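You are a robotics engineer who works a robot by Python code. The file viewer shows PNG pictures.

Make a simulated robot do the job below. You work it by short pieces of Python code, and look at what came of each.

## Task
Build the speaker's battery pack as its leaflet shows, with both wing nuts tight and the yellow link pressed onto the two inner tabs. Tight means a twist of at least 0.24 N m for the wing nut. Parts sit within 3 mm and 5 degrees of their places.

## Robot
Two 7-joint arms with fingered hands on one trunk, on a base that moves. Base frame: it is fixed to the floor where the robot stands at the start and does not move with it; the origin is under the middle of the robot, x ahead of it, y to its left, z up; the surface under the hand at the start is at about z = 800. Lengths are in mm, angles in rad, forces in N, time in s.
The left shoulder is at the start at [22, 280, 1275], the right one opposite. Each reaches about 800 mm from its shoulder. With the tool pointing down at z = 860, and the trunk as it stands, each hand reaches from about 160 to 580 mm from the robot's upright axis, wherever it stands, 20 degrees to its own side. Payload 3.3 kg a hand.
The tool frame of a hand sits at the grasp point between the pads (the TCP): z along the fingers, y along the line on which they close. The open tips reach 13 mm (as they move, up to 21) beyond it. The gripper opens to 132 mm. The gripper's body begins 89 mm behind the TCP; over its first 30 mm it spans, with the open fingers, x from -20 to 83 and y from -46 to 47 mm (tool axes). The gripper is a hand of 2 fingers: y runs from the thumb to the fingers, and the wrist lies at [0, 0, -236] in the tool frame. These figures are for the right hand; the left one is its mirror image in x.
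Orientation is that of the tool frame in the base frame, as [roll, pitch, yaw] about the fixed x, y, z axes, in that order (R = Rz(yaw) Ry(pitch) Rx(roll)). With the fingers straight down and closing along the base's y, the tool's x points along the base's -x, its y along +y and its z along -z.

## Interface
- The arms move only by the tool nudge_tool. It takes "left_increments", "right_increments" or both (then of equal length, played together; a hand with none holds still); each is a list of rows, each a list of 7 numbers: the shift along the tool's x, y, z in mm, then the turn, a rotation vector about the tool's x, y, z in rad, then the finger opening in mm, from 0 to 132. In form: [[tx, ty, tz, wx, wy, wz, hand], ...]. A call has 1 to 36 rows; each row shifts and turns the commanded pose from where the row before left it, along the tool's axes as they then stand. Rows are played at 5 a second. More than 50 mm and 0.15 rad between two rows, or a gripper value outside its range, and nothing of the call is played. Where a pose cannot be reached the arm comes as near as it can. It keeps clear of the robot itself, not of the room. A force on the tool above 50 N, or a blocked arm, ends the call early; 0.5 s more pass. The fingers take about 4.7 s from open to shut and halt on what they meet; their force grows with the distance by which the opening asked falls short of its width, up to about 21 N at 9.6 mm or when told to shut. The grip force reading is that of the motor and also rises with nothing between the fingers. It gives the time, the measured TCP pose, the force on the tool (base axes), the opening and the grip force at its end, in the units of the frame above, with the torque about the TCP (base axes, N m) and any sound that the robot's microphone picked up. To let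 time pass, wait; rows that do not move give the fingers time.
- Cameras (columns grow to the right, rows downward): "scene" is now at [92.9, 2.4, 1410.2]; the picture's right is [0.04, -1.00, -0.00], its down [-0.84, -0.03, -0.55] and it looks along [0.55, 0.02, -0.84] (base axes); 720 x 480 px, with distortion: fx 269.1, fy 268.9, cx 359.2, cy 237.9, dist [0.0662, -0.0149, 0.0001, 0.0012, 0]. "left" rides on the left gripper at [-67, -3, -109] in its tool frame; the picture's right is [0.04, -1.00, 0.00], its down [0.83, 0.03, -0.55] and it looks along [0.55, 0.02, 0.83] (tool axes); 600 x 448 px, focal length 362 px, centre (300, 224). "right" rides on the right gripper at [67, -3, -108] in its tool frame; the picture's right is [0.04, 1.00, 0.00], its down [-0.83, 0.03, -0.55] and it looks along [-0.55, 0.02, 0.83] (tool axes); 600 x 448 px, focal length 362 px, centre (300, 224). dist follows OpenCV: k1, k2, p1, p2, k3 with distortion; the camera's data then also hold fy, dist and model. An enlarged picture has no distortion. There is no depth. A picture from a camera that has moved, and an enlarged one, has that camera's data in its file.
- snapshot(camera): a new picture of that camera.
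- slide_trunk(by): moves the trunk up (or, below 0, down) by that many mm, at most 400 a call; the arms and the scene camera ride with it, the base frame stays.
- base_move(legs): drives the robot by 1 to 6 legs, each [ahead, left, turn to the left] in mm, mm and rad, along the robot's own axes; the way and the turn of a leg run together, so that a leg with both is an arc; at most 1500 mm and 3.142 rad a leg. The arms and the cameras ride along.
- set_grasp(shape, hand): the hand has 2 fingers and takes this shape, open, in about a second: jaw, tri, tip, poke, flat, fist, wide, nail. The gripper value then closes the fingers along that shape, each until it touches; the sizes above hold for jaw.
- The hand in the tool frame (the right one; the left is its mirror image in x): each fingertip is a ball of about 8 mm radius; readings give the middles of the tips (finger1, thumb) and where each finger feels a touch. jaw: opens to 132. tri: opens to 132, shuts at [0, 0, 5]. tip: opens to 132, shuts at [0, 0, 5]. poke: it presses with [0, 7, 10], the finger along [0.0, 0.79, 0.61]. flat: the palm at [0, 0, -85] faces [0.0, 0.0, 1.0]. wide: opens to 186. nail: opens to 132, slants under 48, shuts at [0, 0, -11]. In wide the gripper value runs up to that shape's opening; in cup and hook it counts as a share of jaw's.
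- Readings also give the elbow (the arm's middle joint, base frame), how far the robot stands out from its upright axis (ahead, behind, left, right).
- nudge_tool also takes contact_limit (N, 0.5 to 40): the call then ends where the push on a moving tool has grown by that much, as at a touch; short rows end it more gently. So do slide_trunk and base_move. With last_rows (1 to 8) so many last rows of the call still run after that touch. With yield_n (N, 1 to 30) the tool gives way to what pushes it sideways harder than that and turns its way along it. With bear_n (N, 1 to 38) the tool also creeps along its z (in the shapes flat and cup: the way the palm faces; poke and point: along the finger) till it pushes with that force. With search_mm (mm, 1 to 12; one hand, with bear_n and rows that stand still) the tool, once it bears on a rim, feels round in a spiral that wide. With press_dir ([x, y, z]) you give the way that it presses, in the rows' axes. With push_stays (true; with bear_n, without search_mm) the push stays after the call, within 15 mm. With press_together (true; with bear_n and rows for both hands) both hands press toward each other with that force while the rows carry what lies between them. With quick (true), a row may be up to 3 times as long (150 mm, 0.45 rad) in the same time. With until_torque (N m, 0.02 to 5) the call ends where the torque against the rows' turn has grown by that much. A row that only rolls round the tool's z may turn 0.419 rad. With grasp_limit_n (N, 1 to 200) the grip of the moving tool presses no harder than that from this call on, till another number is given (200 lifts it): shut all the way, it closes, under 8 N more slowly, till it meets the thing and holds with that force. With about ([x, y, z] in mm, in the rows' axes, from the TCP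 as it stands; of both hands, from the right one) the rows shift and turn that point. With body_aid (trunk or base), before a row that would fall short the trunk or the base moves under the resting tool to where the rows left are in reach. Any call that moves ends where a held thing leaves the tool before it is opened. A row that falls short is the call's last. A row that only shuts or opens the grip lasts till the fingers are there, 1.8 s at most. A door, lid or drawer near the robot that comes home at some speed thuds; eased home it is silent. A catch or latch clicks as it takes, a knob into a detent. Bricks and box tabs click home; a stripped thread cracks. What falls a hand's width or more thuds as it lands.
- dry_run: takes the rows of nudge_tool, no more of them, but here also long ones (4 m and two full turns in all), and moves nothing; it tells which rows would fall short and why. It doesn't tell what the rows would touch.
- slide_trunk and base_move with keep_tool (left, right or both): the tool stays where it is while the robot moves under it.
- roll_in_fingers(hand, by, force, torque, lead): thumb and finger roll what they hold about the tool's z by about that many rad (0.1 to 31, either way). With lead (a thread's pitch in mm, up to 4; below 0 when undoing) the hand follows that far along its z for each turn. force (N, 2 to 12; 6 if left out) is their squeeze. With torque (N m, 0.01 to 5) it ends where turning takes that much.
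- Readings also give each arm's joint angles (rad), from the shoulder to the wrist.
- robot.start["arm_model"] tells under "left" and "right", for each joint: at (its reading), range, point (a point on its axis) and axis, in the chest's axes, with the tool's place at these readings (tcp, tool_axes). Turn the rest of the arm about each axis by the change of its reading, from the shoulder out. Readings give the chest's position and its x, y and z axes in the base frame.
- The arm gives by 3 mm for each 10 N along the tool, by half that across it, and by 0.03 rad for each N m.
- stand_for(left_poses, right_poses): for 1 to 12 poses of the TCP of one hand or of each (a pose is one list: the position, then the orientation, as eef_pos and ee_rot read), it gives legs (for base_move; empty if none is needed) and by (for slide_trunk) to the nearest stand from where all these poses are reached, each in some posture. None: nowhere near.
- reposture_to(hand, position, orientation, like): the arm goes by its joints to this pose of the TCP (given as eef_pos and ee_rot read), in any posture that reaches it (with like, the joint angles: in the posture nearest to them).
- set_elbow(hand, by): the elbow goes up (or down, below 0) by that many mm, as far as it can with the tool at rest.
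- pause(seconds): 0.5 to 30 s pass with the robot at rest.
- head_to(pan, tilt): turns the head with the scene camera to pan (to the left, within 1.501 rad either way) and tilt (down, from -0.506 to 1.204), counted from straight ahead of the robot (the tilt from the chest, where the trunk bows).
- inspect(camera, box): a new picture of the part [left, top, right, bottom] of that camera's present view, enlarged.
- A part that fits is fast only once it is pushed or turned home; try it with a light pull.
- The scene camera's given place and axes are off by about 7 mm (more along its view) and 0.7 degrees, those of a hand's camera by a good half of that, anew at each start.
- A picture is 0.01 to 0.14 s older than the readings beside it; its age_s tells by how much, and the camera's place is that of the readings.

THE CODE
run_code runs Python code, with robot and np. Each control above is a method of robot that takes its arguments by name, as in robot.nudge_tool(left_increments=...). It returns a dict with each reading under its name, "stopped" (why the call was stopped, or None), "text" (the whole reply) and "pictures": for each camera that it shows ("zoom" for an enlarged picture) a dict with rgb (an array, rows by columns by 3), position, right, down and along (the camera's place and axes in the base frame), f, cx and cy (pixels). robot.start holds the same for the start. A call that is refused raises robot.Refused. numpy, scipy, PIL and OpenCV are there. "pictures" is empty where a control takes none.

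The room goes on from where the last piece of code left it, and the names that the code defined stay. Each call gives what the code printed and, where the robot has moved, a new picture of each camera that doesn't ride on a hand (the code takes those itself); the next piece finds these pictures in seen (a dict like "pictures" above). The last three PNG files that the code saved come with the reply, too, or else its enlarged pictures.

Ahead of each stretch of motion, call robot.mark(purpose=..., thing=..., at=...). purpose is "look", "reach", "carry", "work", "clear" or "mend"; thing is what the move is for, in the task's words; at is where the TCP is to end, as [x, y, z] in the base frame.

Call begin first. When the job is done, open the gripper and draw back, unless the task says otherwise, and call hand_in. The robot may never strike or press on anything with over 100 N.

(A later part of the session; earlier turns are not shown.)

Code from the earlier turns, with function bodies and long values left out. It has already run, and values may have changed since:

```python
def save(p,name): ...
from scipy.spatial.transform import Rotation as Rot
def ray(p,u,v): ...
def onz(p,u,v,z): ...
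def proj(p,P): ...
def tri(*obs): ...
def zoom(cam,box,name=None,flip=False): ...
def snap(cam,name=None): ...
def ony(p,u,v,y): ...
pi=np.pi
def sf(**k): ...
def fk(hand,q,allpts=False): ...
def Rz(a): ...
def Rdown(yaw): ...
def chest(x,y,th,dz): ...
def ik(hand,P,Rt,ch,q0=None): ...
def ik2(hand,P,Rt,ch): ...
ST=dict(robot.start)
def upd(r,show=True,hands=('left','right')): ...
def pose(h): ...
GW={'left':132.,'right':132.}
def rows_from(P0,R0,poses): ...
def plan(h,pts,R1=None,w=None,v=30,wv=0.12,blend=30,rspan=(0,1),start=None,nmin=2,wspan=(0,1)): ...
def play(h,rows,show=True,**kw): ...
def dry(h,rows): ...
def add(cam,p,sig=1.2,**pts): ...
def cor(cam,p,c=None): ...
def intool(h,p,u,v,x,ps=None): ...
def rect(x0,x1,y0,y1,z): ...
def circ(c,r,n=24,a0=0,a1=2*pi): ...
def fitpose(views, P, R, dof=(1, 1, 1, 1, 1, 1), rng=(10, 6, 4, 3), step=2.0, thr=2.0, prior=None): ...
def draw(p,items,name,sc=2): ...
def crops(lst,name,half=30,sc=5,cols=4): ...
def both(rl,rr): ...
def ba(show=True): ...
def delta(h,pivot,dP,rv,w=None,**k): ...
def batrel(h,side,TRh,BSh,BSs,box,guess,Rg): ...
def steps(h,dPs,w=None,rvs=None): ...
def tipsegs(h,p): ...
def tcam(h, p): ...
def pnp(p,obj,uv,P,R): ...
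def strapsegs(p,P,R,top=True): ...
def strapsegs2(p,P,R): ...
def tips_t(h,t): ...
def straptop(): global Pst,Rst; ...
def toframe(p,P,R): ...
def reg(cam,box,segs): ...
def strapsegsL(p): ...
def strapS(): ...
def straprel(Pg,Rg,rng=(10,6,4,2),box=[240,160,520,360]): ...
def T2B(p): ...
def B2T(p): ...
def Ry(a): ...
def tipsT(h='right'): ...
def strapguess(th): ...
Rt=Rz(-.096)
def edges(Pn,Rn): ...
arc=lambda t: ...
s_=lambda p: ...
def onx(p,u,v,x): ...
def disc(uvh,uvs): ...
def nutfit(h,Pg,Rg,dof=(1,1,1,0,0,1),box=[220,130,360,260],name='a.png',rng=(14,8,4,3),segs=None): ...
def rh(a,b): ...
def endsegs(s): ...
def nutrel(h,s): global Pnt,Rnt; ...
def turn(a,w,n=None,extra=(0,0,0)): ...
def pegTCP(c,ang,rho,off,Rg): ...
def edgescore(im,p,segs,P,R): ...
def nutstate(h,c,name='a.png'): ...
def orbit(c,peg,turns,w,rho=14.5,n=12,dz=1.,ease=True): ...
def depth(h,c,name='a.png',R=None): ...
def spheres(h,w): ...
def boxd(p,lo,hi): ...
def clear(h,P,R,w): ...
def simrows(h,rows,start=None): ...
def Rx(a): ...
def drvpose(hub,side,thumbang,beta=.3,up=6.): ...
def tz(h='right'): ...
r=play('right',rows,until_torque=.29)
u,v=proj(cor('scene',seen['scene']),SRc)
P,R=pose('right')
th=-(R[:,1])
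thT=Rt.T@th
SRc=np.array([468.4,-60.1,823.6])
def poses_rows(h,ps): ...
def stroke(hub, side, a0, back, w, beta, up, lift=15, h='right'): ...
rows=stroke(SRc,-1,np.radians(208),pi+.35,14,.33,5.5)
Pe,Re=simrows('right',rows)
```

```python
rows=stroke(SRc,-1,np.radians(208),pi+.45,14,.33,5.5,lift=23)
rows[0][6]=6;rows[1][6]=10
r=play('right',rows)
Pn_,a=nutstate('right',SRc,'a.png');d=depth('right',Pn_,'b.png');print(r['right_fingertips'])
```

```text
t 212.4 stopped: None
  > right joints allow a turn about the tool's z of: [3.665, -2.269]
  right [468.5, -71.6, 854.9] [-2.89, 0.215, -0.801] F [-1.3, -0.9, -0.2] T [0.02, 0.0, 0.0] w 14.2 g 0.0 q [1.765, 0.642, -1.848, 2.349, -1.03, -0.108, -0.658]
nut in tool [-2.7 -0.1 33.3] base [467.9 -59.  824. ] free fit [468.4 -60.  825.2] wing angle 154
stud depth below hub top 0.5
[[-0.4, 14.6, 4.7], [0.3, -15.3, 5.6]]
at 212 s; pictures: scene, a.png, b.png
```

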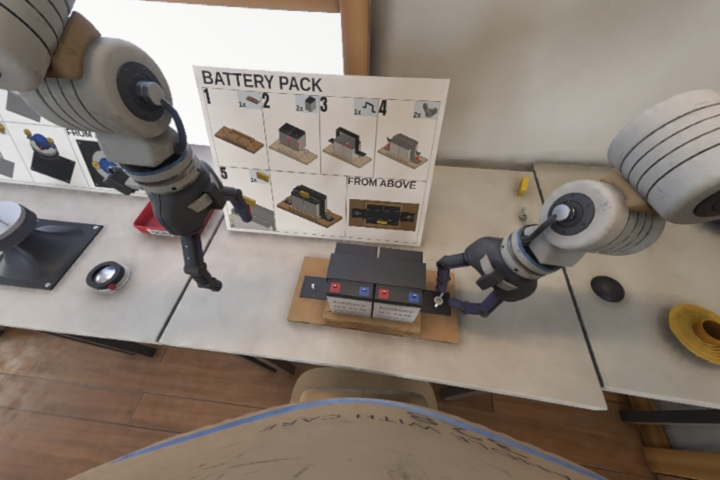

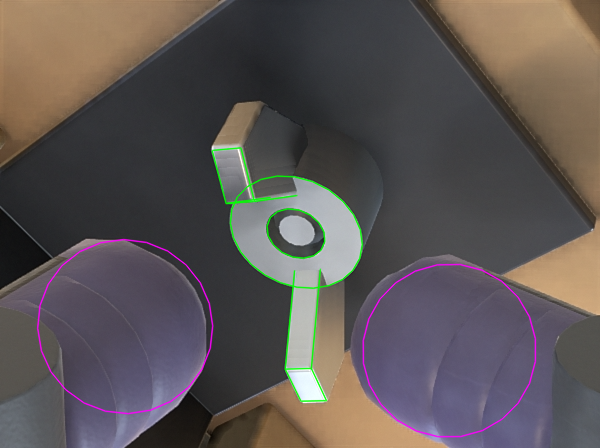

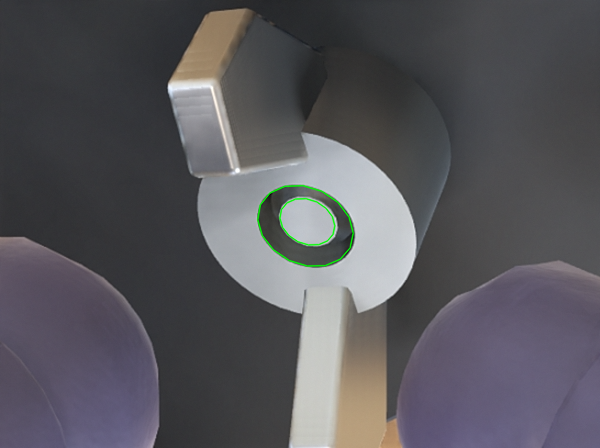

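```python
rows=[[-1.1,0.1,6,0,0,0,14],[-1.1,0.1,9,0,0,0,14],[0,0,6,0,0,.06,14],[0,0,2,0,0,.14,14]]+[[0,0,0,0,0,a,14] for a in [.2,.2,.15]+[.1]*28]
simrows('right',rows)
r=play('right',rows,until_torque=.32)
print(tz(),r['right_fingertips'])
z=zoom('right',[215,130,365,242],'a.png')
```

```text
clearance (np.float64(2.7), 'mid') [19.8, 16.2, 15.7, 15.7, 17.8, 20.3, 22.2, 23.2, 21.9, 20.6, 19.3, 18.1, 16.9, 15.9, 14.9, 14.1, 11.4, 8.8, 6.8, 5.2, 4.0, 3.2, 2.7, 2.7, 3.1, 3.8, 5.0, 6.5, 8.4, 10.8, 14.0, 14.8, 15.8, 16.8, 17.9]
t 219.4 stopped: stopped in row 27 (right hand): the torque grew by the amount asked; the commanded pose is now the measured one
  > right_touch: [[-4.6, 11.7, 3.5], [5.1, -13.5, 5.6]]
  > right joints allow a turn about the tool's z of: [1.047, -4.887]
  > stopped in row 27 (right hand): the torque grew by the amount asked; the commanded pose is now the measured one
  right [467.1, -62.3, 834.4] [2.822, -0.062, 2.845] F [-0.3, 1.7, -1.0] T [-0.03, -0.1, 0.15] w 15.2 g 0.2 q [1.639, 0.609, -1.792, 2.309, -1.08, -0.185, 1.941]
(array([ 0.009, -0.052, -0.175]), array([0.7, 1.1, 1.5])) [[-0.4, 14.6, 4.7], [0.5, -16.1, 5.4]]
at 219 s; pictures: scene, a.png
```

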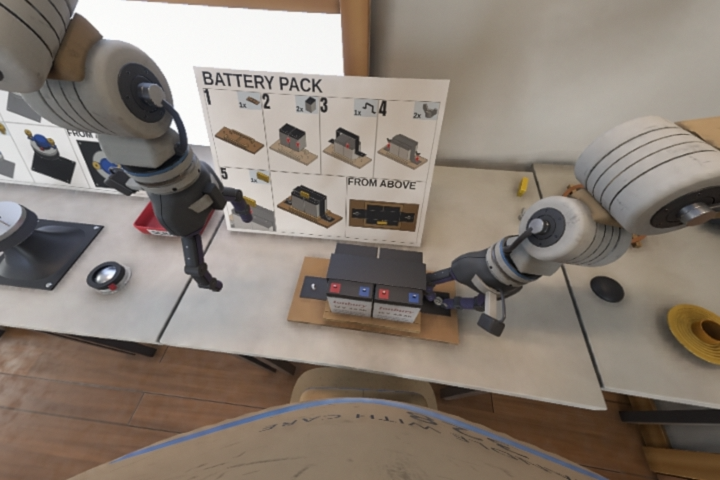

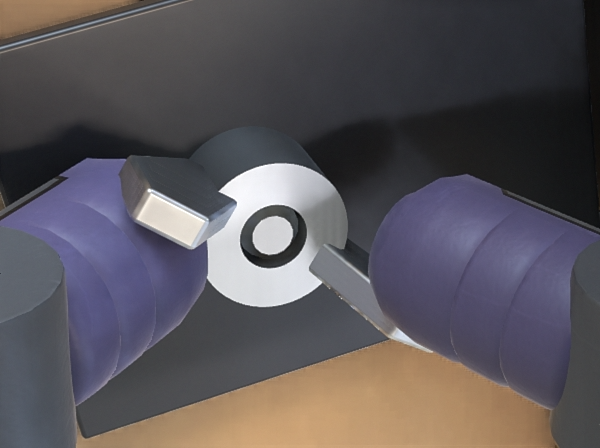

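```python
def nuttorque(h,c):
    P,R=pose(h);T=np.array(ST[h+'_ft_torque']);F=np.array(ST.get(h+'_mean force',ST[h+'_contact_force']) if (h+'_mean force') in r else ST[h+'_contact_force'])
    return (T+np.cross((P-c)/1000,F))[2]
z0=z
r=play('right',[[0,0,0,0,0,a,14] for a in [.04,.04,.03,0,0]])
print(tz(),nuttorque('right',SRc),r['right_fingertips'])
z=zoom('right',[215,130,365,242],'a.png')
```

```text
t 220.5 stopped: None
  > left_mean force: [0.2, 0.33, 0.06]
  > right_mean force: [-0.49, 0.12, 0.59]
  > right_touch: [[-3.7, 12.7, 3.9], [3.5, -13.9, 7.0]]
  > right joints allow a turn about the tool's z of: [0.873, -5.061]
  right [467.1, -62.6, 834.8] [2.83, -0.093, 2.741] F [-0.7, 0.8, -0.3] T [-0.09, -0.13, 0.34] w 13.2 g 0.1 q [1.635, 0.609, -1.787, 2.311, -1.087, -0.185, 2.049]
(array([ 0.064, -0.044, -0.367]), array([0.9, 0.3, 0.5])) 0.338619 [[0.3, 15.8, 6.4], [0.5, -16.1, 5.4]]
at 221 s; pictures: scene, a.png
```

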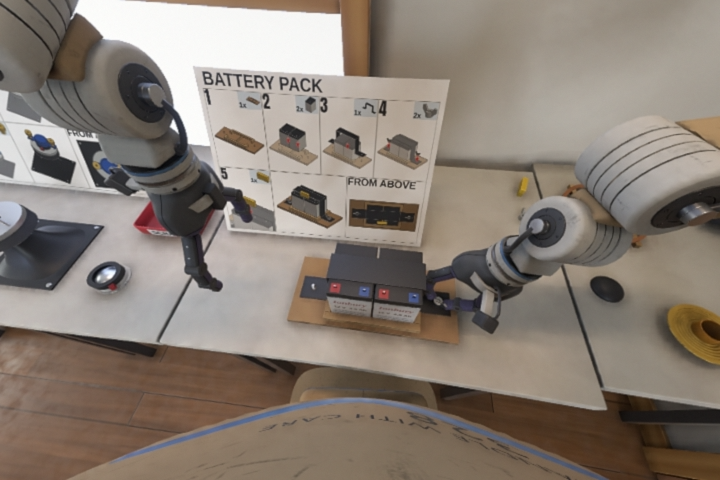

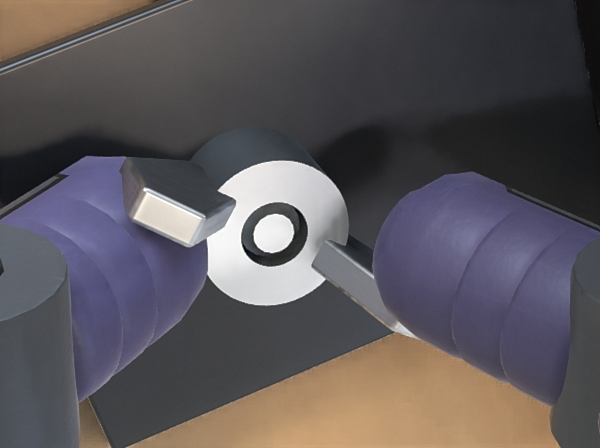

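```python
r=upd(robot.pause(seconds=.5),hands=('right',));print(nuttorque('right',SRc))
print(ST['chest position'],ST['chest axes'],ST['robot x, y, heading'],ST['stands out'],ST['left_joint angles'],ST['head pan, tilt'],ST['trunk travel left (down, up)'])
print([j['range'] for j in robot.start['arm_model']['right']['joints']] if isinstance(robot.start['arm_model']['right'],dict) and 'joints' in robot.start['arm_model']['right'] else robot.start['arm_model']['right'])
```

```text
t 221.0 stopped: None
  > left_mean force: [-0.08, -0.11, 0.13]
  > right_mean force: [-0.93, -0.11, 0.58]
  > right_touch: [[-4.3, 13.4, 5.3], [5.0, -14.5, 7.1]]
  right [467.0, -62.6, 834.7] [2.83, -0.093, 2.741] F [0.3, 1.2, -1.4] T [0.0, -0.16, 0.34] w 13.6 g 0.1 q [1.635, 0.609, -1.787, 2.311, -1.087, -0.187, 2.049]
0.33782900000000005
[194.7, 69.3, 1161.3] [[0.9992, -0.0041, -0.0392], [0.0041, 1.0, 0.0], [0.0392, -0.0002, 0.9992]] [184.1, 68.5, -0.006] [393.0, 307.0, 466.0, 488.0] [2.175, 0.515, -1.918, 2.217, -1.23, 0.354, 0.014] [0.042, 0.99] [-443.0, 318.0]
{'at': [2.26177, 0.33091, -2.01778, 1.85773, -1.19276, 0.55397, 1.48807], 'range': [[-1.15192, 2.96706], [-0.40143, 2.56563], [-2.56563, 2.56563], [0.03491, 2.51327], [-1.46608, 1.46608], [-2.00713, 2.00713], [-3.00197, 3.00197]], 'point': [[15.4, -213.5, 1.0], [15.4, -279.6, 1.1], [78.8, -308.0, 54.0], [241.2, -350.0, 173.3], [319.5, -171.8, 127.1], [357.6, -175.0, 67.5], [358.4, -175.0, 12.5]], 'axis': [[0.0, -1.0, 0.0005], [0.6401, -0.0004, -0.7683], [0.7266, -0.3247, 0.6055], [-0.4693, 0.4092, 0.7825], [0.8389, -0.07, 0.5398], [0.083, 0.9966, 0.0003], [0.0161, -0.001, -0.9999]], 'slides': [False, False, False, False, False, False, False], 'tcp': [361.4, -175.2, -168.8], 'tool_axes': [[-0.9999, 0.0003, -0.0161], [0.0004, 1.0, -0.001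], [0.0161, -0.001, -0.9999]]}
at 221 s; pictures: scene
```

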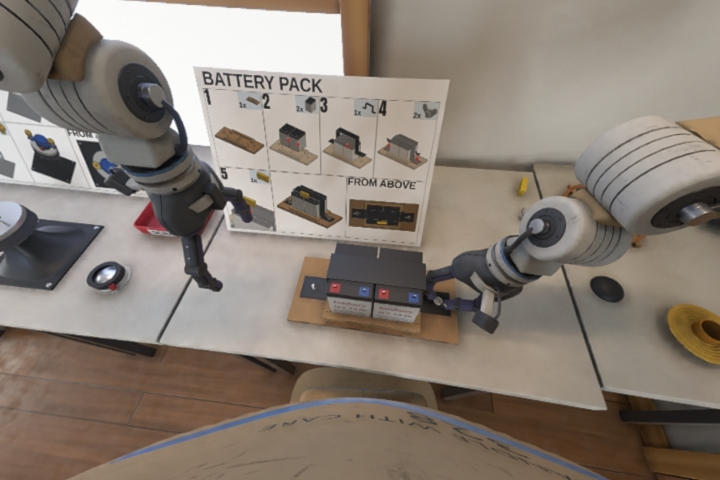

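```python
N2=np.array([675.6,-274.7,801.]);LK=np.array([755,-297,801.])
s=cor('scene',seen['scene']);u,v=proj(s,(N2+LK)/2+[0,0,8]);zs=zoom('scene',[u-48,v-32,u+48,v+32],'a.png')
SL=T2B([0,115,0]);print(SL)
ch0=(np.array(ST['chest position']),np.array(ST['chest axes']).T)
print(chest(184.1,68.5,-.006,-120),ch0)
for y in (-.077,pi-.077):
    q,e=ik2('right',N2+[0,0,-4],Rdown(y),ch0);print('nut2',y,q.round(2),round(e,1))
for th in (.2,.28,.35,.42):
    ch=chest(184.1,68.5,th,-120)
    for y in (1.475+.38,1.475-.4):
        for zz in (815,945):
            q0=np.array(ST['right_joint angles']);q,e=ik('right',[SL[0],SL[1],zz],Rdown(y),ch,q0);print(th,round(y,2),zz,q.round(2),round(e,1))
    for y in (-.45,pi-.45):
        q,e=ik2('right',LK+[0,0,14],Rdown(y),ch);print('  link',round(y,2),q.round(2),round(e,1))
```

```text
[489.923 168.37  809.1  ]
(array([ 189.793,   67.366, 1154.3  ]), array([[ 1.   ,  0.006,  0.013],
       [-0.006,  1.   , -0.001],
       [-0.013,  0.001,  1.   ]])) (array([ 194.7,   69.3, 1161.3]), array([[ 0.999,  0.004,  0.039],
       [-0.004,  1.   , -0.   ],
       [-0.039,  0.   ,  0.999]]))
nut2 -0.077 [ 1.79  0.39 -2.42  1.09 -0.91  0.48 -2.27] 0.0
nut2 3.064592653589793 [ 1.81  0.37 -2.5   1.12 -0.84  0.52  0.93] 0.0
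0.2 1.85 815 [ 1.57 -0.35 -1.74  1.13 -1.42  0.08  2.95] 14.5
0.2 1.85 945 [ 2.   -0.35 -1.77  1.16 -1.42  0.55  2.95] 26.8
0.2 1.08 815 [ 1.13 -0.35 -1.05  0.59 -1.42 -0.69  2.95] 104.8
0.2 1.08 945 [ 1.89 -0.35 -2.08  0.64 -1.42  0.92  2.95] 154.2
  link -0.45 [ 1.74  0.52 -2.52  0.78 -0.98  0.68 -2.08] 0.0
  link 2.69 [ 1.74  0.52 -2.52  0.79 -0.98  0.68  1.06] 0.0
0.28 1.85 815 [ 1.56 -0.3  -1.75  1.12 -1.42  0.11  2.95] 29.4
0.28 1.85 945 [ 2.02 -0.35 -1.84  1.11 -1.42  0.63  2.95] 39.7
0.28 1.08 815 [ 1.07 -0.35 -0.48  0.41 -1.42 -1.2   2.71] 107.5
0.28 1.08 945 [ 1.91 -0.35 -2.25  0.62 -1.42  1.09  2.95] 159.4
  link -0.45 [ 1.82  0.72 -2.47  0.99 -1.01  0.54 -2.06] 0.0
  link 2.69 [ 1.84  0.71 -2.52  1.01 -0.97  0.56  1.11] 0.0
0.35 1.85 815 [ 1.56 -0.23 -1.75  1.14 -1.42  0.13  2.95] 43.0
0.35 1.85 945 [ 2.03 -0.32 -1.89  1.11 -1.42  0.68  2.95] 52.9
0.35 1.08 815 [ 1.22 -0.35 -0.22  0.15 -1.42 -1.36  2.64] 104.1
0.35 1.08 945 [ 1.93 -0.35 -2.4   0.6  -1.42  1.24  2.95] 164.4
  link -0.45 [ 1.88  0.87 -2.45  1.12 -1.04  0.44 -2.06] 0.0
  link 2.69 [ 1.91  0.86 -2.52  1.14 -1.    0.47  1.12] 0.0
0.42 1.85 815 [ 1.54 -0.16 -1.75  1.16 -1.42  0.13  2.95] 56.5
0.42 1.85 945 [ 2.04 -0.27 -1.93  1.12 -1.42  0.72  2.95] 66.4
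0.42 1.08 815 [ 0.32 -0.25 -0.65  1.68  0.   -1.96  1.61] 65.2
0.42 1.08 945 [ 1.93 -0.35 -2.52  0.59 -1.42  1.34  2.95] 169.8
  link -0.45 [ 1.95  1.03 -2.47  1.23 -1.08  0.36 -2.06] 0.0
  link 2.69 [ 1.98  1.02 -2.52  1.24 -1.05  0.38  1.1 ] 0.0
at 221 s; pictures: a.png
```

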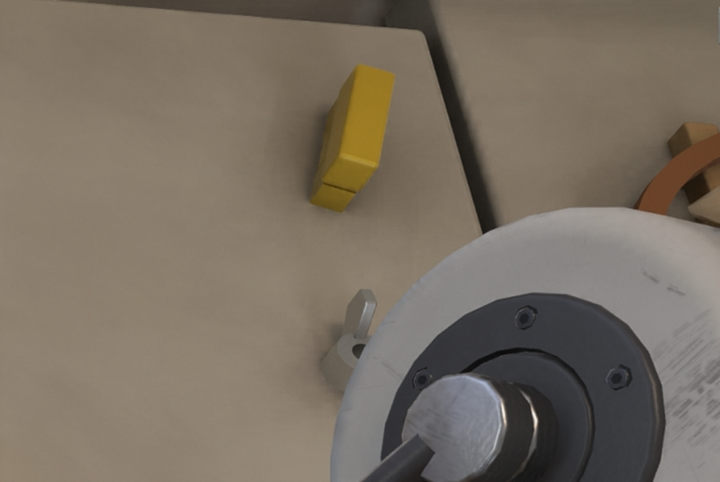

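```python
names=[k for k,v in globals().items() if isinstance(v,dict) and 'rgb' in v];print(names)
p0=robot.start['pictures']['scene'];save(p0,'a.png')
save(snap('right'),'b.png');save(snap('left'),'c.png')
print(robot.start['stands out'])
```

```text
['L0', 'R0', 'p', 'S0', 'Z1', 'Z2', 'Z3', 'Z4', 'Z5', 'Z6', 'z', 'S1', 'Z7', 'Z8', 'Z9', 'Z10', 'Z11', 'Zb', 'Zr1', 'Zr2', 'Zr3', 'Zr4', 'Zs4', 'Zs6', 'L1', 'R1', 'S2', 'Y1', 'Y2', 'Y3', 'Y4', 'Y5', 'Q1', 'Q2', 'Q3', 'QL1', 'Y6', 'L2', 'Y7', 'L2c', 'Y7c', 'L3', 'QL2', 'QL3', 'Y8', 'L4', 'L4c', 'L5', 'Y9', 't', 'R2', 'Y10', 'Q4', 'Q5', 'Q6', 'R2c', 'R3', 'R4', 'Y11', 'Y6c', 'R4c', 'Y11c', 'q2', 'Y12', 'L6', 'R5', 'L6c', 'R6', 'Y13', 'Y14', 's', 'Q7', 'QL4', 'Y15', 'Q8', 'R7', 'Y16', 'Y17', 'QL5', 'R8', 'Y18', 'sT', 'Y19', 'Y20', 'z0', 'zs']
[411.0, 280.0, 343.0, 415.0]
at 221 s; pictures: a.png, b.png, c.png
```

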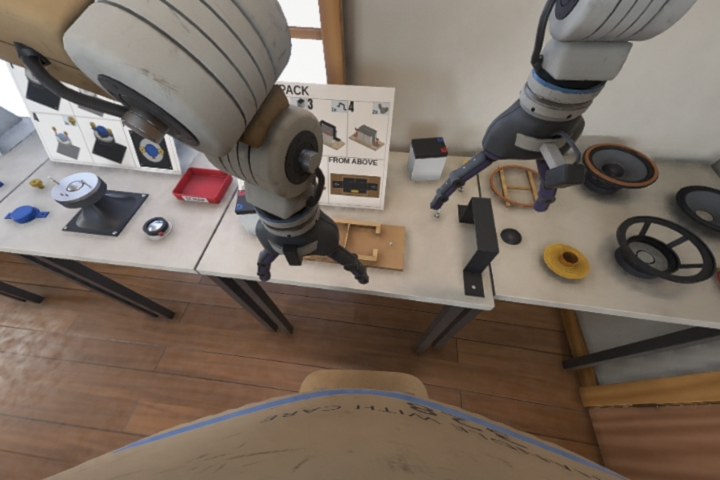

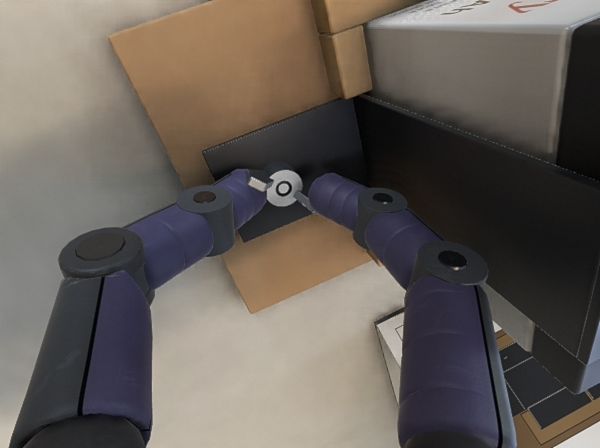

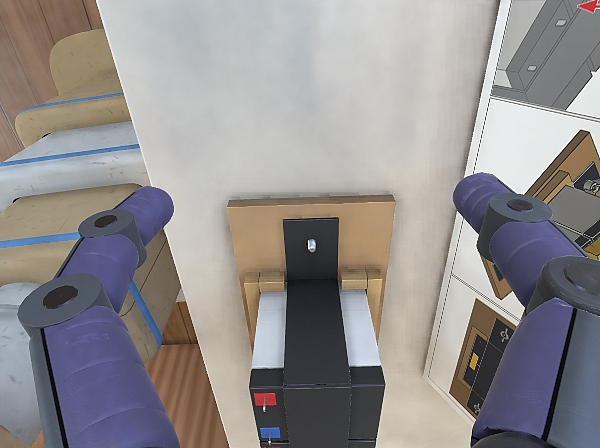

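```python
print([onz(cor('scene',p0),u,v,250).round() for u,v in((303,378),(420,380),(360,370))])
P,R=pose('right')
r1=[[0,0,-1,0,0,-.14,14],[0,0,-8,0,0,-.14,14],[0,0,-14,0,0,-.14,14]]
Pe,Re=simrows('right',r1)
A=np.array([520,-150,890.])
r2=plan('right',[Pe-Re@[0,0,20],A],Rdown(2.741+1.35),v=25,wv=.148,start=(Pe,Re))
rows=r1+r2;Pe,Re=simrows('right',rows);dry('right',rows);print(clear('right',Pe,Re,132))
robot.mark(purpose='clear',thing='wing nut',at=list(A))
r=play('right',rows)
r=upd(robot.set_grasp(shape='nail',hand='right'),hands=('right',));GW['right']=r['right_gripper_width']
s=cor('scene',snap('scene'));u,v=proj(s,(N2+LK)/2+[0,0,8]);zs=zoom('scene',[u-48,v-32,u+48,v+32],'a.png')
u,v=proj(s,SRc);z=zoom('scene',[u-45,v-35,u+45,v+25],'b.png')
```

```text
[array([211., 230., 250.]), array([ 222., -211.,  250.]), array([245.,  15., 250.])]
clearance (np.float64(3.2), 'mid') [3.2, 5.2, 9.8]
clearance (np.float64(3.2), 'mid') [3.2, 5.2, 9.8, 10.7, 15.4, 27.2, 38.8, 51.0, 64.0, 77.8, 86.9, 90.7]
12 rows; dry: every row is in reach
right fingertips at the last pose, as now bent (base frame): [[506.0, -142.0, 883.0], [532.0, -161.0, 884.0]]
(np.float64(76.9), 'dist')
t 223.9 stopped: None
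  > right joints allow a turn about the tool's z of: [2.443, -3.665]
  right [519.5, -151.3, 888.3] [3.137, -0.001, -2.205] F [0.3, 0.3, 0.2] T [0.04, 0.02, -0.01] w 13.0 g 0.0 q [2.03, 0.522, -1.997, 2.11, -1.21, 0.211, 0.611]
t 224.8 stopped: None
  right [519.5, -151.2, 888.2] [3.138, -0.002, -2.21] F [0.8, -0.3, 0.3] T [-0.01, -0.01, -0.04] w 121.8 g 0.1 q [2.03, 0.522, -1.995, 2.11, -1.21, 0.211, 0.613]
at 225 s; pictures: scene, a.png, b.png
```

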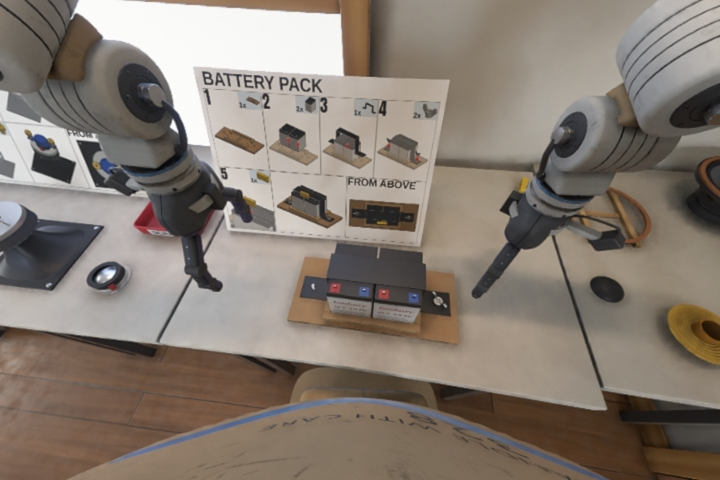

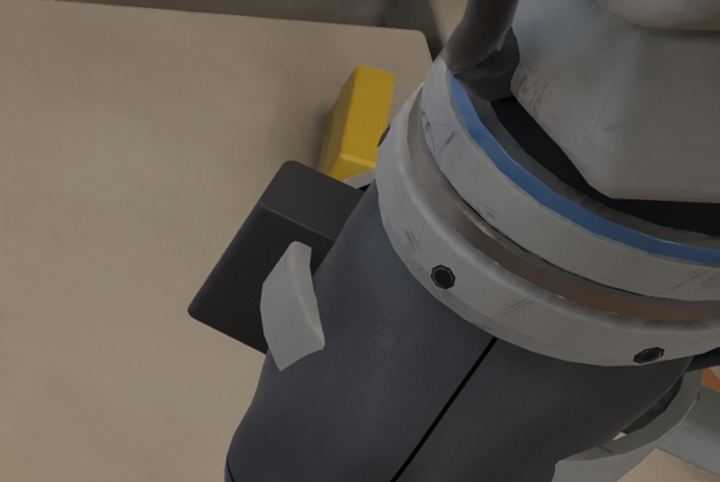

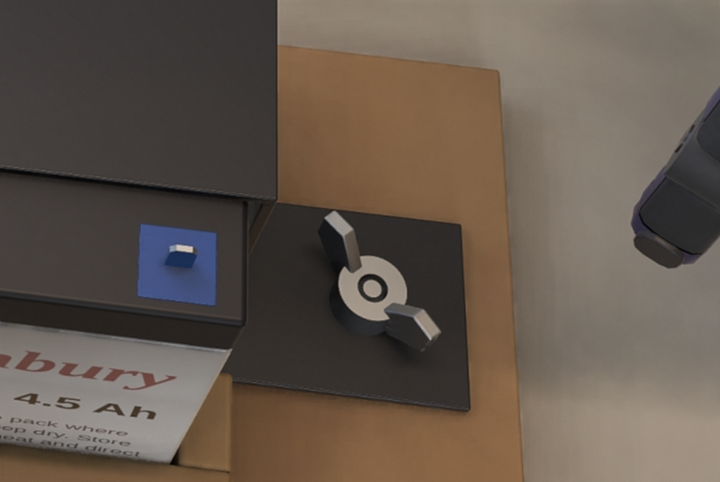

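```python
H=np.array([N2[0],N2[1],832.])
rows=plan('right',[H+[-10,10,30],H],Rdown(-.077),w=26,v=25,wv=.13,wspan=(0,.8))
dry('right',rows)
robot.mark(purpose='reach',thing='wing nut',at=[N2[0],N2[1],800])
r=play('right',rows)
P,R=pose('right')
Pnt,Rnt=nutfit('right',R.T@(N2+[0,0,10]-P),R.T@Rz(-.077),box=[220,120,360,230])
print(P+R@Pnt,Rot.from_matrix(R@Rnt).as_euler('xyz'),r['right_fingertips'])
RL1=snap('right','b.png')
```

```text
19 rows; dry: every row is in reach
right fingertips at the last pose, as now bent (base frame): [[671.0, -347.0, 828.0], [682.0, -199.0, 829.0]]
t 229.4 stopped: None
  > right joints allow a turn about the tool's z of: [5.585, -0.698]
  right [676.7, -274.2, 831.6] [-3.139, -0.001, -0.07] F [-0.2, 0.0, 0.5] T [0.03, 0.02, -0.01] w 24.9 g 0.1 q [1.826, 0.452, -2.239, 1.121, -1.121, 0.417, -2.377]
fit [-2.26 -0.05 22.54] [ 3.139 -0.001  0.002] n 158 med 0.53
[ 674.475 -273.934  809.059] [-0.    -0.    -0.072] [[0.5, 20.4, -10.9], [0.3, -22.0, -11.1]]
at 229 s; pictures: scene, a.png, b.png
```

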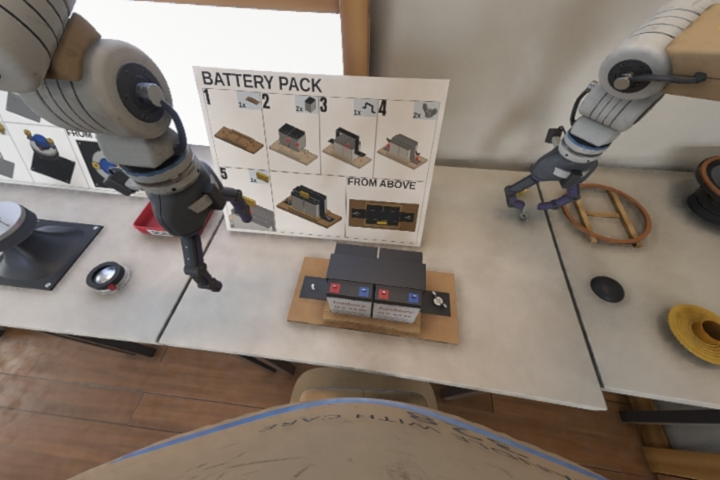

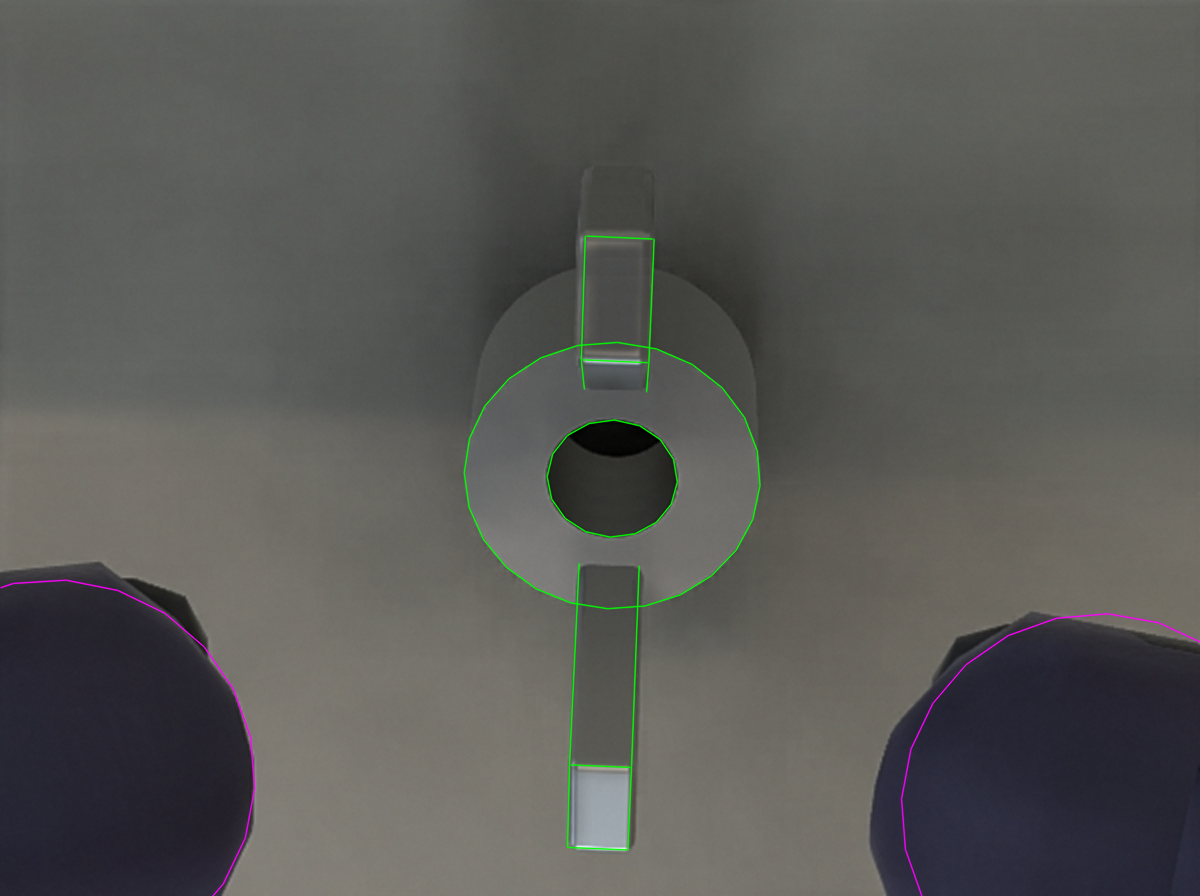

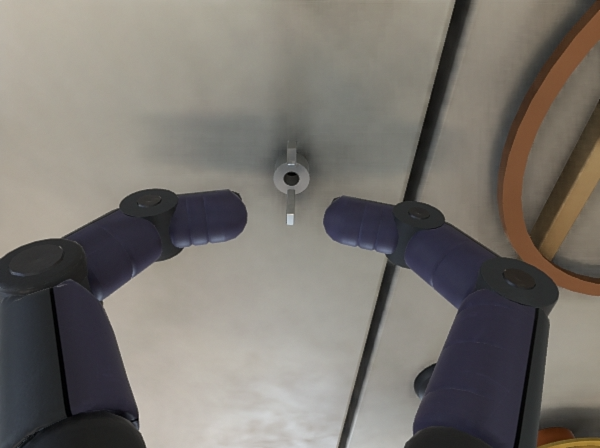

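```python
rows=[[-.9,.7,7,0,0,0,26],[-.9,.7,10,0,0,0,26],[0,0,8,0,0,0,26],[0,0,4,0,0,0,26]]
r=play('right',rows)
P,R=pose('right')
Pnt,Rnt=nutfit('right',Pnt+[1.8,-1.4,-29],Rnt,box=[220,150,370,280])
print(P+R@Pnt,Rot.from_matrix(R@Rnt).as_euler('xyz'),r['right_fingertips'])
```

```text
t 230.6 stopped: None
  > right joints allow a turn about the tool's z of: [5.585, -0.698]
  right [673.7, -275.3, 803.5] [-3.139, 0.0, -0.07] F [-0.6, 0.0, -0.3] T [-0.04, -0.03, 0.0] w 25.0 g 0.1 q [1.763, 0.454, -2.243, 1.108, -1.072, 0.382, -2.37]
fit [ 0.14 -1.73 -5.59] [ 3.139 -0.001 -0.008] n 154 med 0.75
[ 673.96  -273.6    809.098] [-0.     0.001 -0.062] [[0.5, 20.4, -10.9], [0.3, -22.0, -11.1]]
at 231 s; pictures: scene, a.png
```

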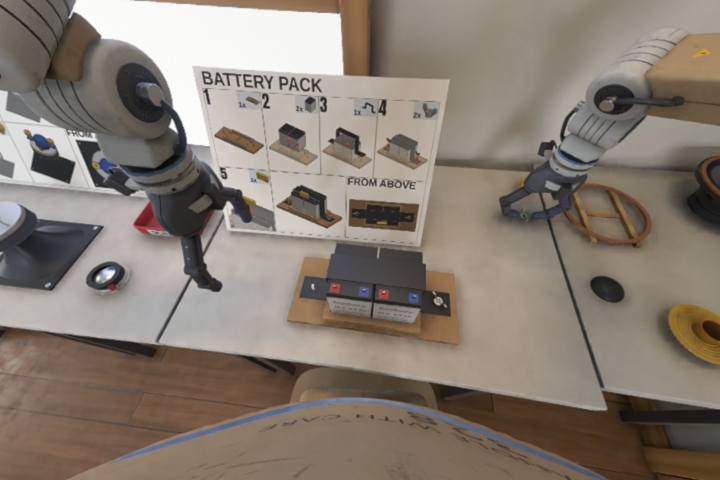

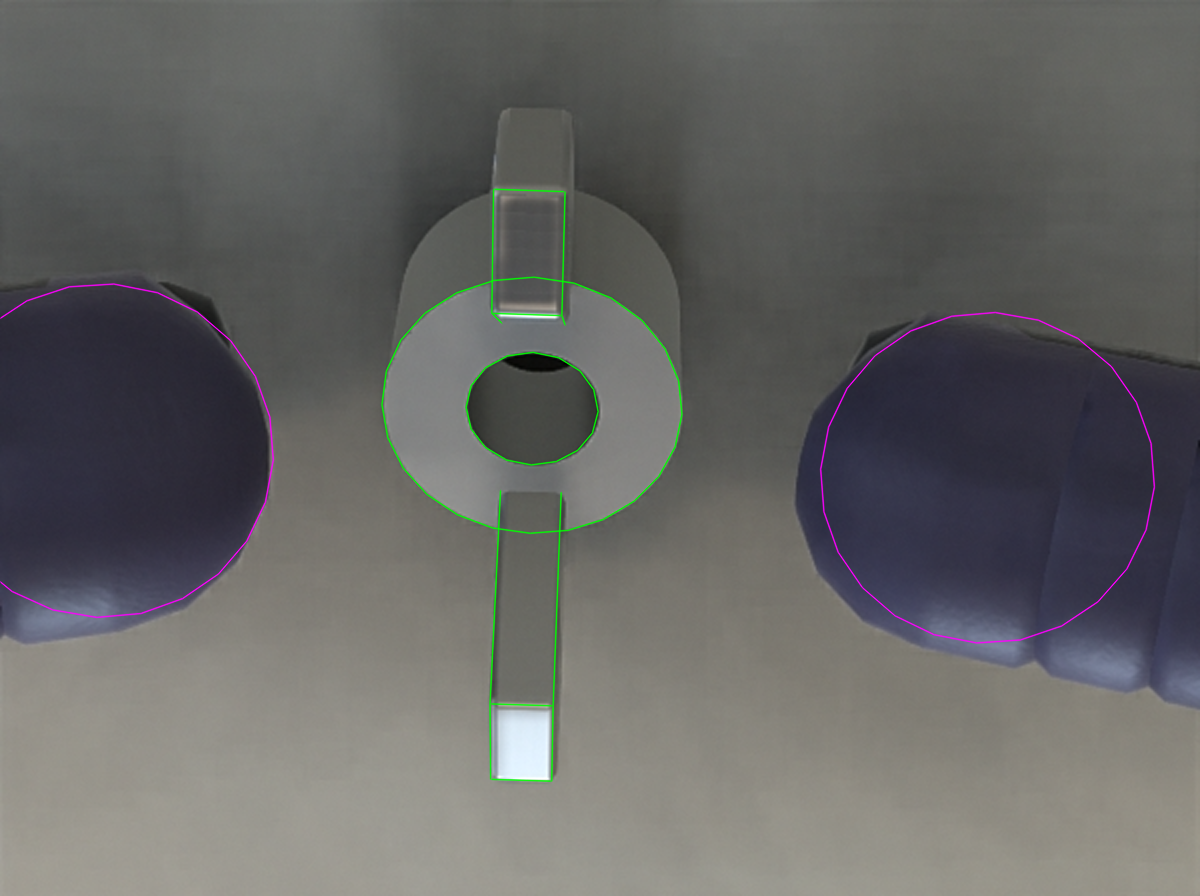

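```python
r=play('right',[[0,0,0,0,0,0,26]]*4,bear_n=3)
r=play('right',[[0,0,0,0,0,0,0]]*3,bear_n=3,grasp_limit_n=5)
P,R=pose('right')
Pnt,Rnt=nutfit('right',np.array([.3,-1.7,-12.5]),Rnt,box=[220,150,370,280],dof=(1,)*6)
print(P+R@Pnt,Rot.from_matrix(R@Rnt).as_euler('xyz'),r['right_fingertips'])
```

```text
t 231.8 stopped: None
  > left_mean force: [0.07, 0.05, -0.02]
  > right_mean force: [-0.15, -0.09, -0.07]
  > right joints allow a turn about the tool's z of: [5.585, -0.698]
  right [673.9, -275.5, 799.3] [-3.139, 0.0, -0.07] F [0.0, -0.2, 0.2] T [0.02, 0.0, -0.04] w 25.0 g 0.0 q [1.752, 0.454, -2.243, 1.101, -1.065, 0.379, -2.372]
t 234.0 stopped: None
  > left_mean force: [0.32, 0.22, -0.29]
  > right_mean force: [0.49, -0.33, 3.13]
  > right_touch: [[0.7, 6.4, -11.5], [0.7, -8.8, -12.6]]
  > right joints allow a turn about the tool's z of: [5.76, -0.698]
  right [673.9, -274.7, 795.0] [-3.139, -0.001, -0.07] F [1.5, -0.7, 3.7] T [0.01, -0.01, 0.01] w 12.5 g 4.6 q [1.745, 0.452, -2.244, 1.096, -1.058, 0.379, -2.372]
fit [  0.61  -2.55 -12.48] [ 3.13  -0.005 -0.027] n 146 med 0.56
[ 674.67  -272.232  807.485] [-0.009  0.004 -0.043] [[-0.4, 12.2, -12.1], [0.5, -14.2, -12.6]]
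at 234 s; pictures: scene, a.png
```

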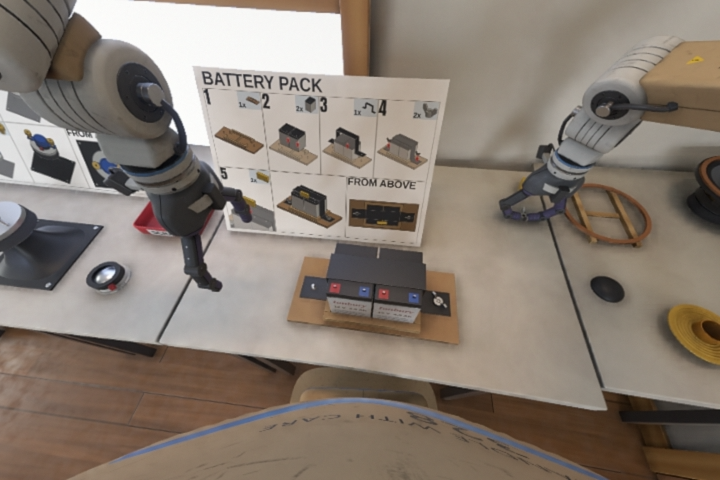

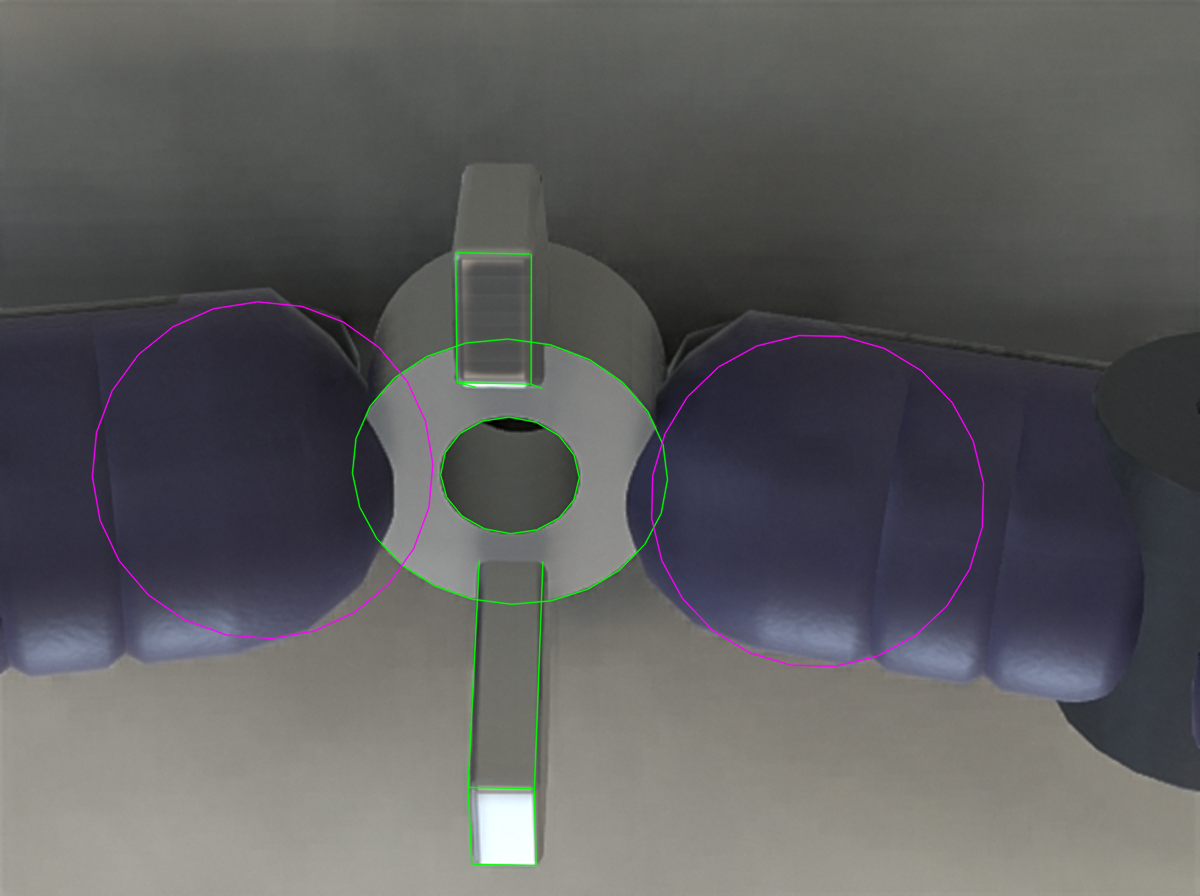

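```python
qn=np.array(ST['right_joint angles']);SLc=np.array([SL[0],SL[1],823.5]);TB=T2B([-35,0,0])
for th in (.4,.5,.6):
    ch=chest(184.1,68.5,th,-120)
    for y in (1.855,1.07):
        for zz in (815,940):
            q,e=ik('right',[SL[0],SL[1],zz],Rdown(y),ch,qn);print(th,round(y,2),zz,q.round(2),round(e,1))
    q,e=ik('right',LK+[0,0,14],Rdown(-.45),ch,qn);print('  link',q.round(2),round(e,1))
    for y in (1.475,-1.667):
        q,e=ik2('right',[TB[0],TB[1],935],Rdown(y),ch);print('  tabs',y,q.round(2),round(e,1))
    for h in('right','left'):
        Pa,Ra=drvpose(SLc,1,np.radians(90),.33,5.5);q,e=ik2(h,Pa,Ra,ch);print('  drv',h,q.round(2),round(e,1))
```

```text
0.4 1.85 815 [ 1.85 -0.17 -2.07  1.65 -1.01  0.22 -2.78] 0.0
0.4 1.85 940 [ 2.14 -0.1  -1.89  1.7  -1.12  0.51 -2.77] 0.0
0.4 1.07 815 [ 1.77 -0.14 -1.97  1.62 -1.13  0.17 -2.05] 0.0
0.4 1.07 940 [ 2.07 -0.09 -1.8   1.68 -1.24  0.46 -2.03] 0.0
  link [ 1.84  1.02 -2.27  1.16 -1.18  0.31 -2.13] 0.0
  tabs 1.475 [ 2.22  0.16 -1.82  2.32 -1.03  0.36 -2.04] 0.0
  tabs -1.667 [ 2.17  0.17 -1.77  2.32 -1.1   0.36  1.1 ] 0.0
  drv right [ 1.77 -0.35 -1.98  1.23 -1.42  0.46 -1.12] 26.7
  drv left [ 1.71 -0.01 -1.89  1.55 -0.95  0.28  1.13] 0.0
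0.5 1.85 815 [ 1.84 -0.06 -2.06  1.77 -1.03  0.16 -2.68] 0.0
0.5 1.85 940 [ 2.14  0.01 -1.88  1.83 -1.13  0.46 -2.66] 0.0
0.5 1.07 815 [ 1.78 -0.04 -1.97  1.76 -1.13  0.12 -1.93] 0.0
0.5 1.07 940 [ 2.08  0.02 -1.8   1.82 -1.23  0.43 -1.9 ] 0.0
  link [ 1.93  1.24 -2.28  1.3  -1.24  0.21 -2.14] 0.0
  tabs 1.475 [ 2.23  0.23 -1.82  2.43 -1.03  0.34 -1.91] 0.0
  tabs -1.667 [ 2.24  0.23 -1.84  2.43 -1.01  0.34  1.24] 0.0
  drv right [ 1.77 -0.35 -2.05  1.21 -1.42  0.53 -1.08] 4.1
  drv left [ 1.72 -0.14 -1.93  1.41 -0.92  0.38  1.05] 0.0
0.6 1.85 815 [ 1.84  0.04 -2.06  1.9  -1.04  0.1  -2.58] 0.0
0.6 1.85 940 [ 2.14  0.12 -1.87  1.96 -1.14  0.43 -2.54] 0.0
0.6 1.07 815 [ 1.79  0.06 -1.98  1.89 -1.13  0.08 -1.82] 0.0
0.6 1.07 940 [ 2.1   0.13 -1.81  1.95 -1.22  0.41 -1.78] 0.0
  link [ 1.96  1.47 -2.17  1.37 -1.37  0.08 -2.19] 0.0
  tabs 1.475 [ 2.8  -0.12 -2.52  2.46 -0.11  0.35 -1.85] 11.8
  tabs -1.667 [ 2.8  -0.12 -2.52  2.46 -0.11  0.35  1.29] 12.0
  drv right [ 1.79 -0.23 -2.05  1.38 -1.37  0.52 -0.93] 0.0
  drv left [ 1.75 -0.28 -1.99  1.26 -0.88  0.49  0.99] 0.0
at 234 s; pictures: none, as the robot has not moved
```

```python
dth=.426;B=np.array([184.1,68.5,0]);Hh=B+Rz(-dth)@(np.array([SL[0],SL[1]+4,940])-B);print(Hh)
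r1=[[0,0,-8,0,0,0,0]]*3;Pe,Re=simrows('right',r1)
rows=r1+plan('right',[Pe+[0,0,35],[610,-190,935],Hh],Rdown(1.855-dth),w=0,v=32,wv=.14,blend=50,start=(Pe,Re))
simrows('right',rows);d=dry('right',rows)
if 'every row' in d['text']:
    robot.mark(purpose='carry',thing='wing nut',at=[SL[0],SL[1],814.5])
    r=play('right',rows)
    Pnt,Rnt=nutfit('right',Pnt,Rnt,box=[220,150,370,280],dof=(1,)*6);RT1=snap('right','b.png');PRT1=pose('right')
```

```text
[505.513  36.711 940.   ]
clearance (np.float64(239.0), 'mid') [239.0, 239.8, 241.0]
clearance (np.float64(11.8), 'tip') [239.0, 239.8, 241.0, 241.6, 242.2, 229.9, 207.4, 185.5, 164.2, 141.9, 118.4, 94.7, 68.8, 46.2, 23.6, 14.1, 14.4, 11.8, 11.9]
19 rows; dry: every row is in reach
right fingertips at the last pose, as now bent (base frame): [[518.0, 35.0, 952.0], [491.0, 39.0, 953.0]]
t 239.0 stopped: None
  > right_touch: [[0.7, 6.6, -11.1], [1.1, -8.8, -11.9]]
  > right joints allow a turn about the tool's z of: [5.76, -0.349]
  right [506.4, 36.4, 941.0] [-3.141, -0.002, 1.426] F [0.0, -0.6, -1.0] T [0.01, -0.02, -0.03] w 12.2 g 5.2 q [2.149, -0.072, -1.862, 1.758, -1.14, 0.466, -2.719]
fit [  0.55  -2.56 -11.11] [ 3.123 -0.006 -0.068] n 127 med 0.54
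at 239 s; pictures: scene, a.png, b.png
```

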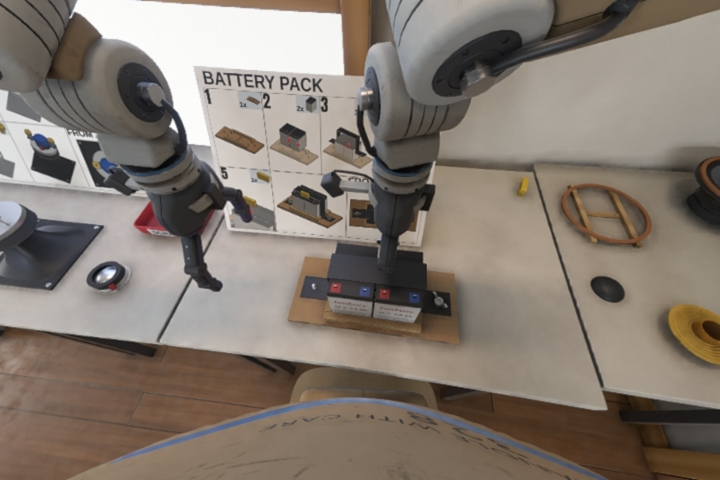

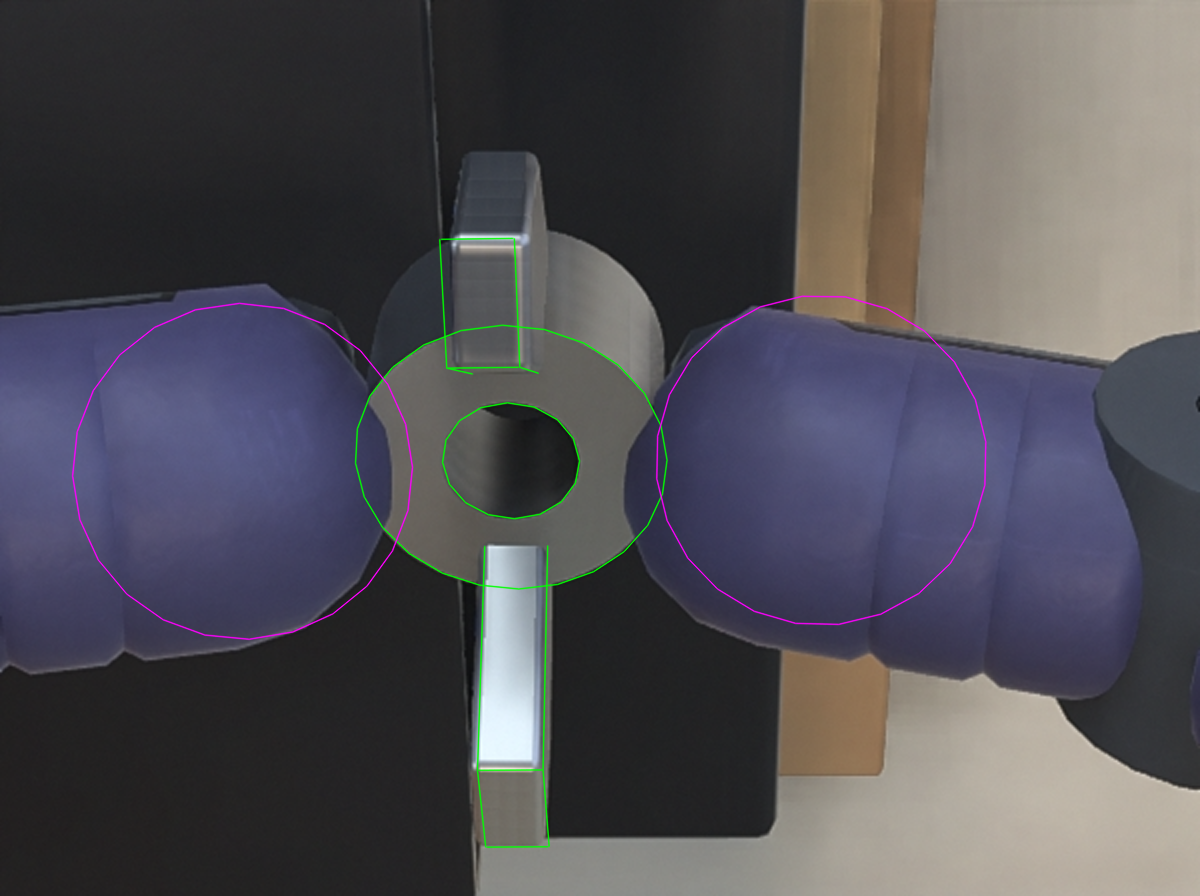

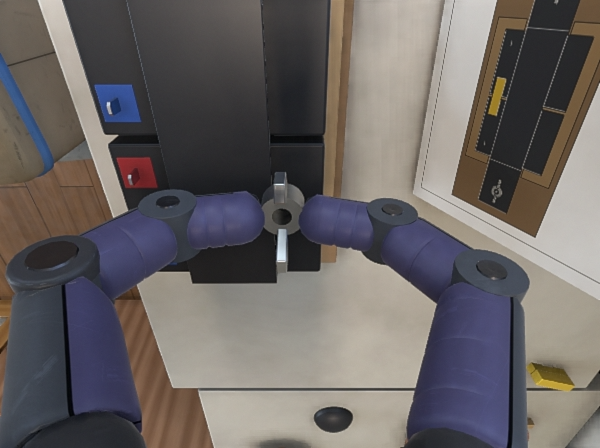

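```python
ZT1=zoom('right',[50,80,200,195],'a.png');ZL1=zoom('right',[500,340,600,415],'b.png')
s=cor('scene',seen['scene']);u,v=proj(s,LK+[0,0,12]);ZL2=zoom('scene',[u-30,v-20,u+30,v+20])
u,v=proj(s,T2B([-35,0,103]));ZT2=zoom('scene',[u-54,v-36,u+54,v+36],'c.png')
r=upd(robot.base_move(legs=[[0,0,dth]]));print(r['robot x, y, heading'])
```

```text
t 240.7 stopped: None
  > right_touch: [[0.8, 6.4, -11.3], [0.7, -9.7, -11.9]]
  left [386.1, 388.4, 939.8] [-3.141, -0.002, -1.242] F [-0.8, -0.8, 0.3] T [-0.01, 0.02, 0.04] w 105.7 g 0.1 q [2.176, 0.515, -1.918, 2.217, -1.23, 0.356, 0.016]
  right [491.0, 172.5, 940.5] [3.141, 0.006, 1.851] F [0.5, -0.1, -0.4] T [-0.01, 0.03, 0.01] w 12.2 g 5.3 q [2.152, -0.079, -1.864, 1.751, -1.145, 0.475, -2.721]
[182.1, 68.3, 0.417]
at 241 s; pictures: scene, a.png, b.png, c.png
```

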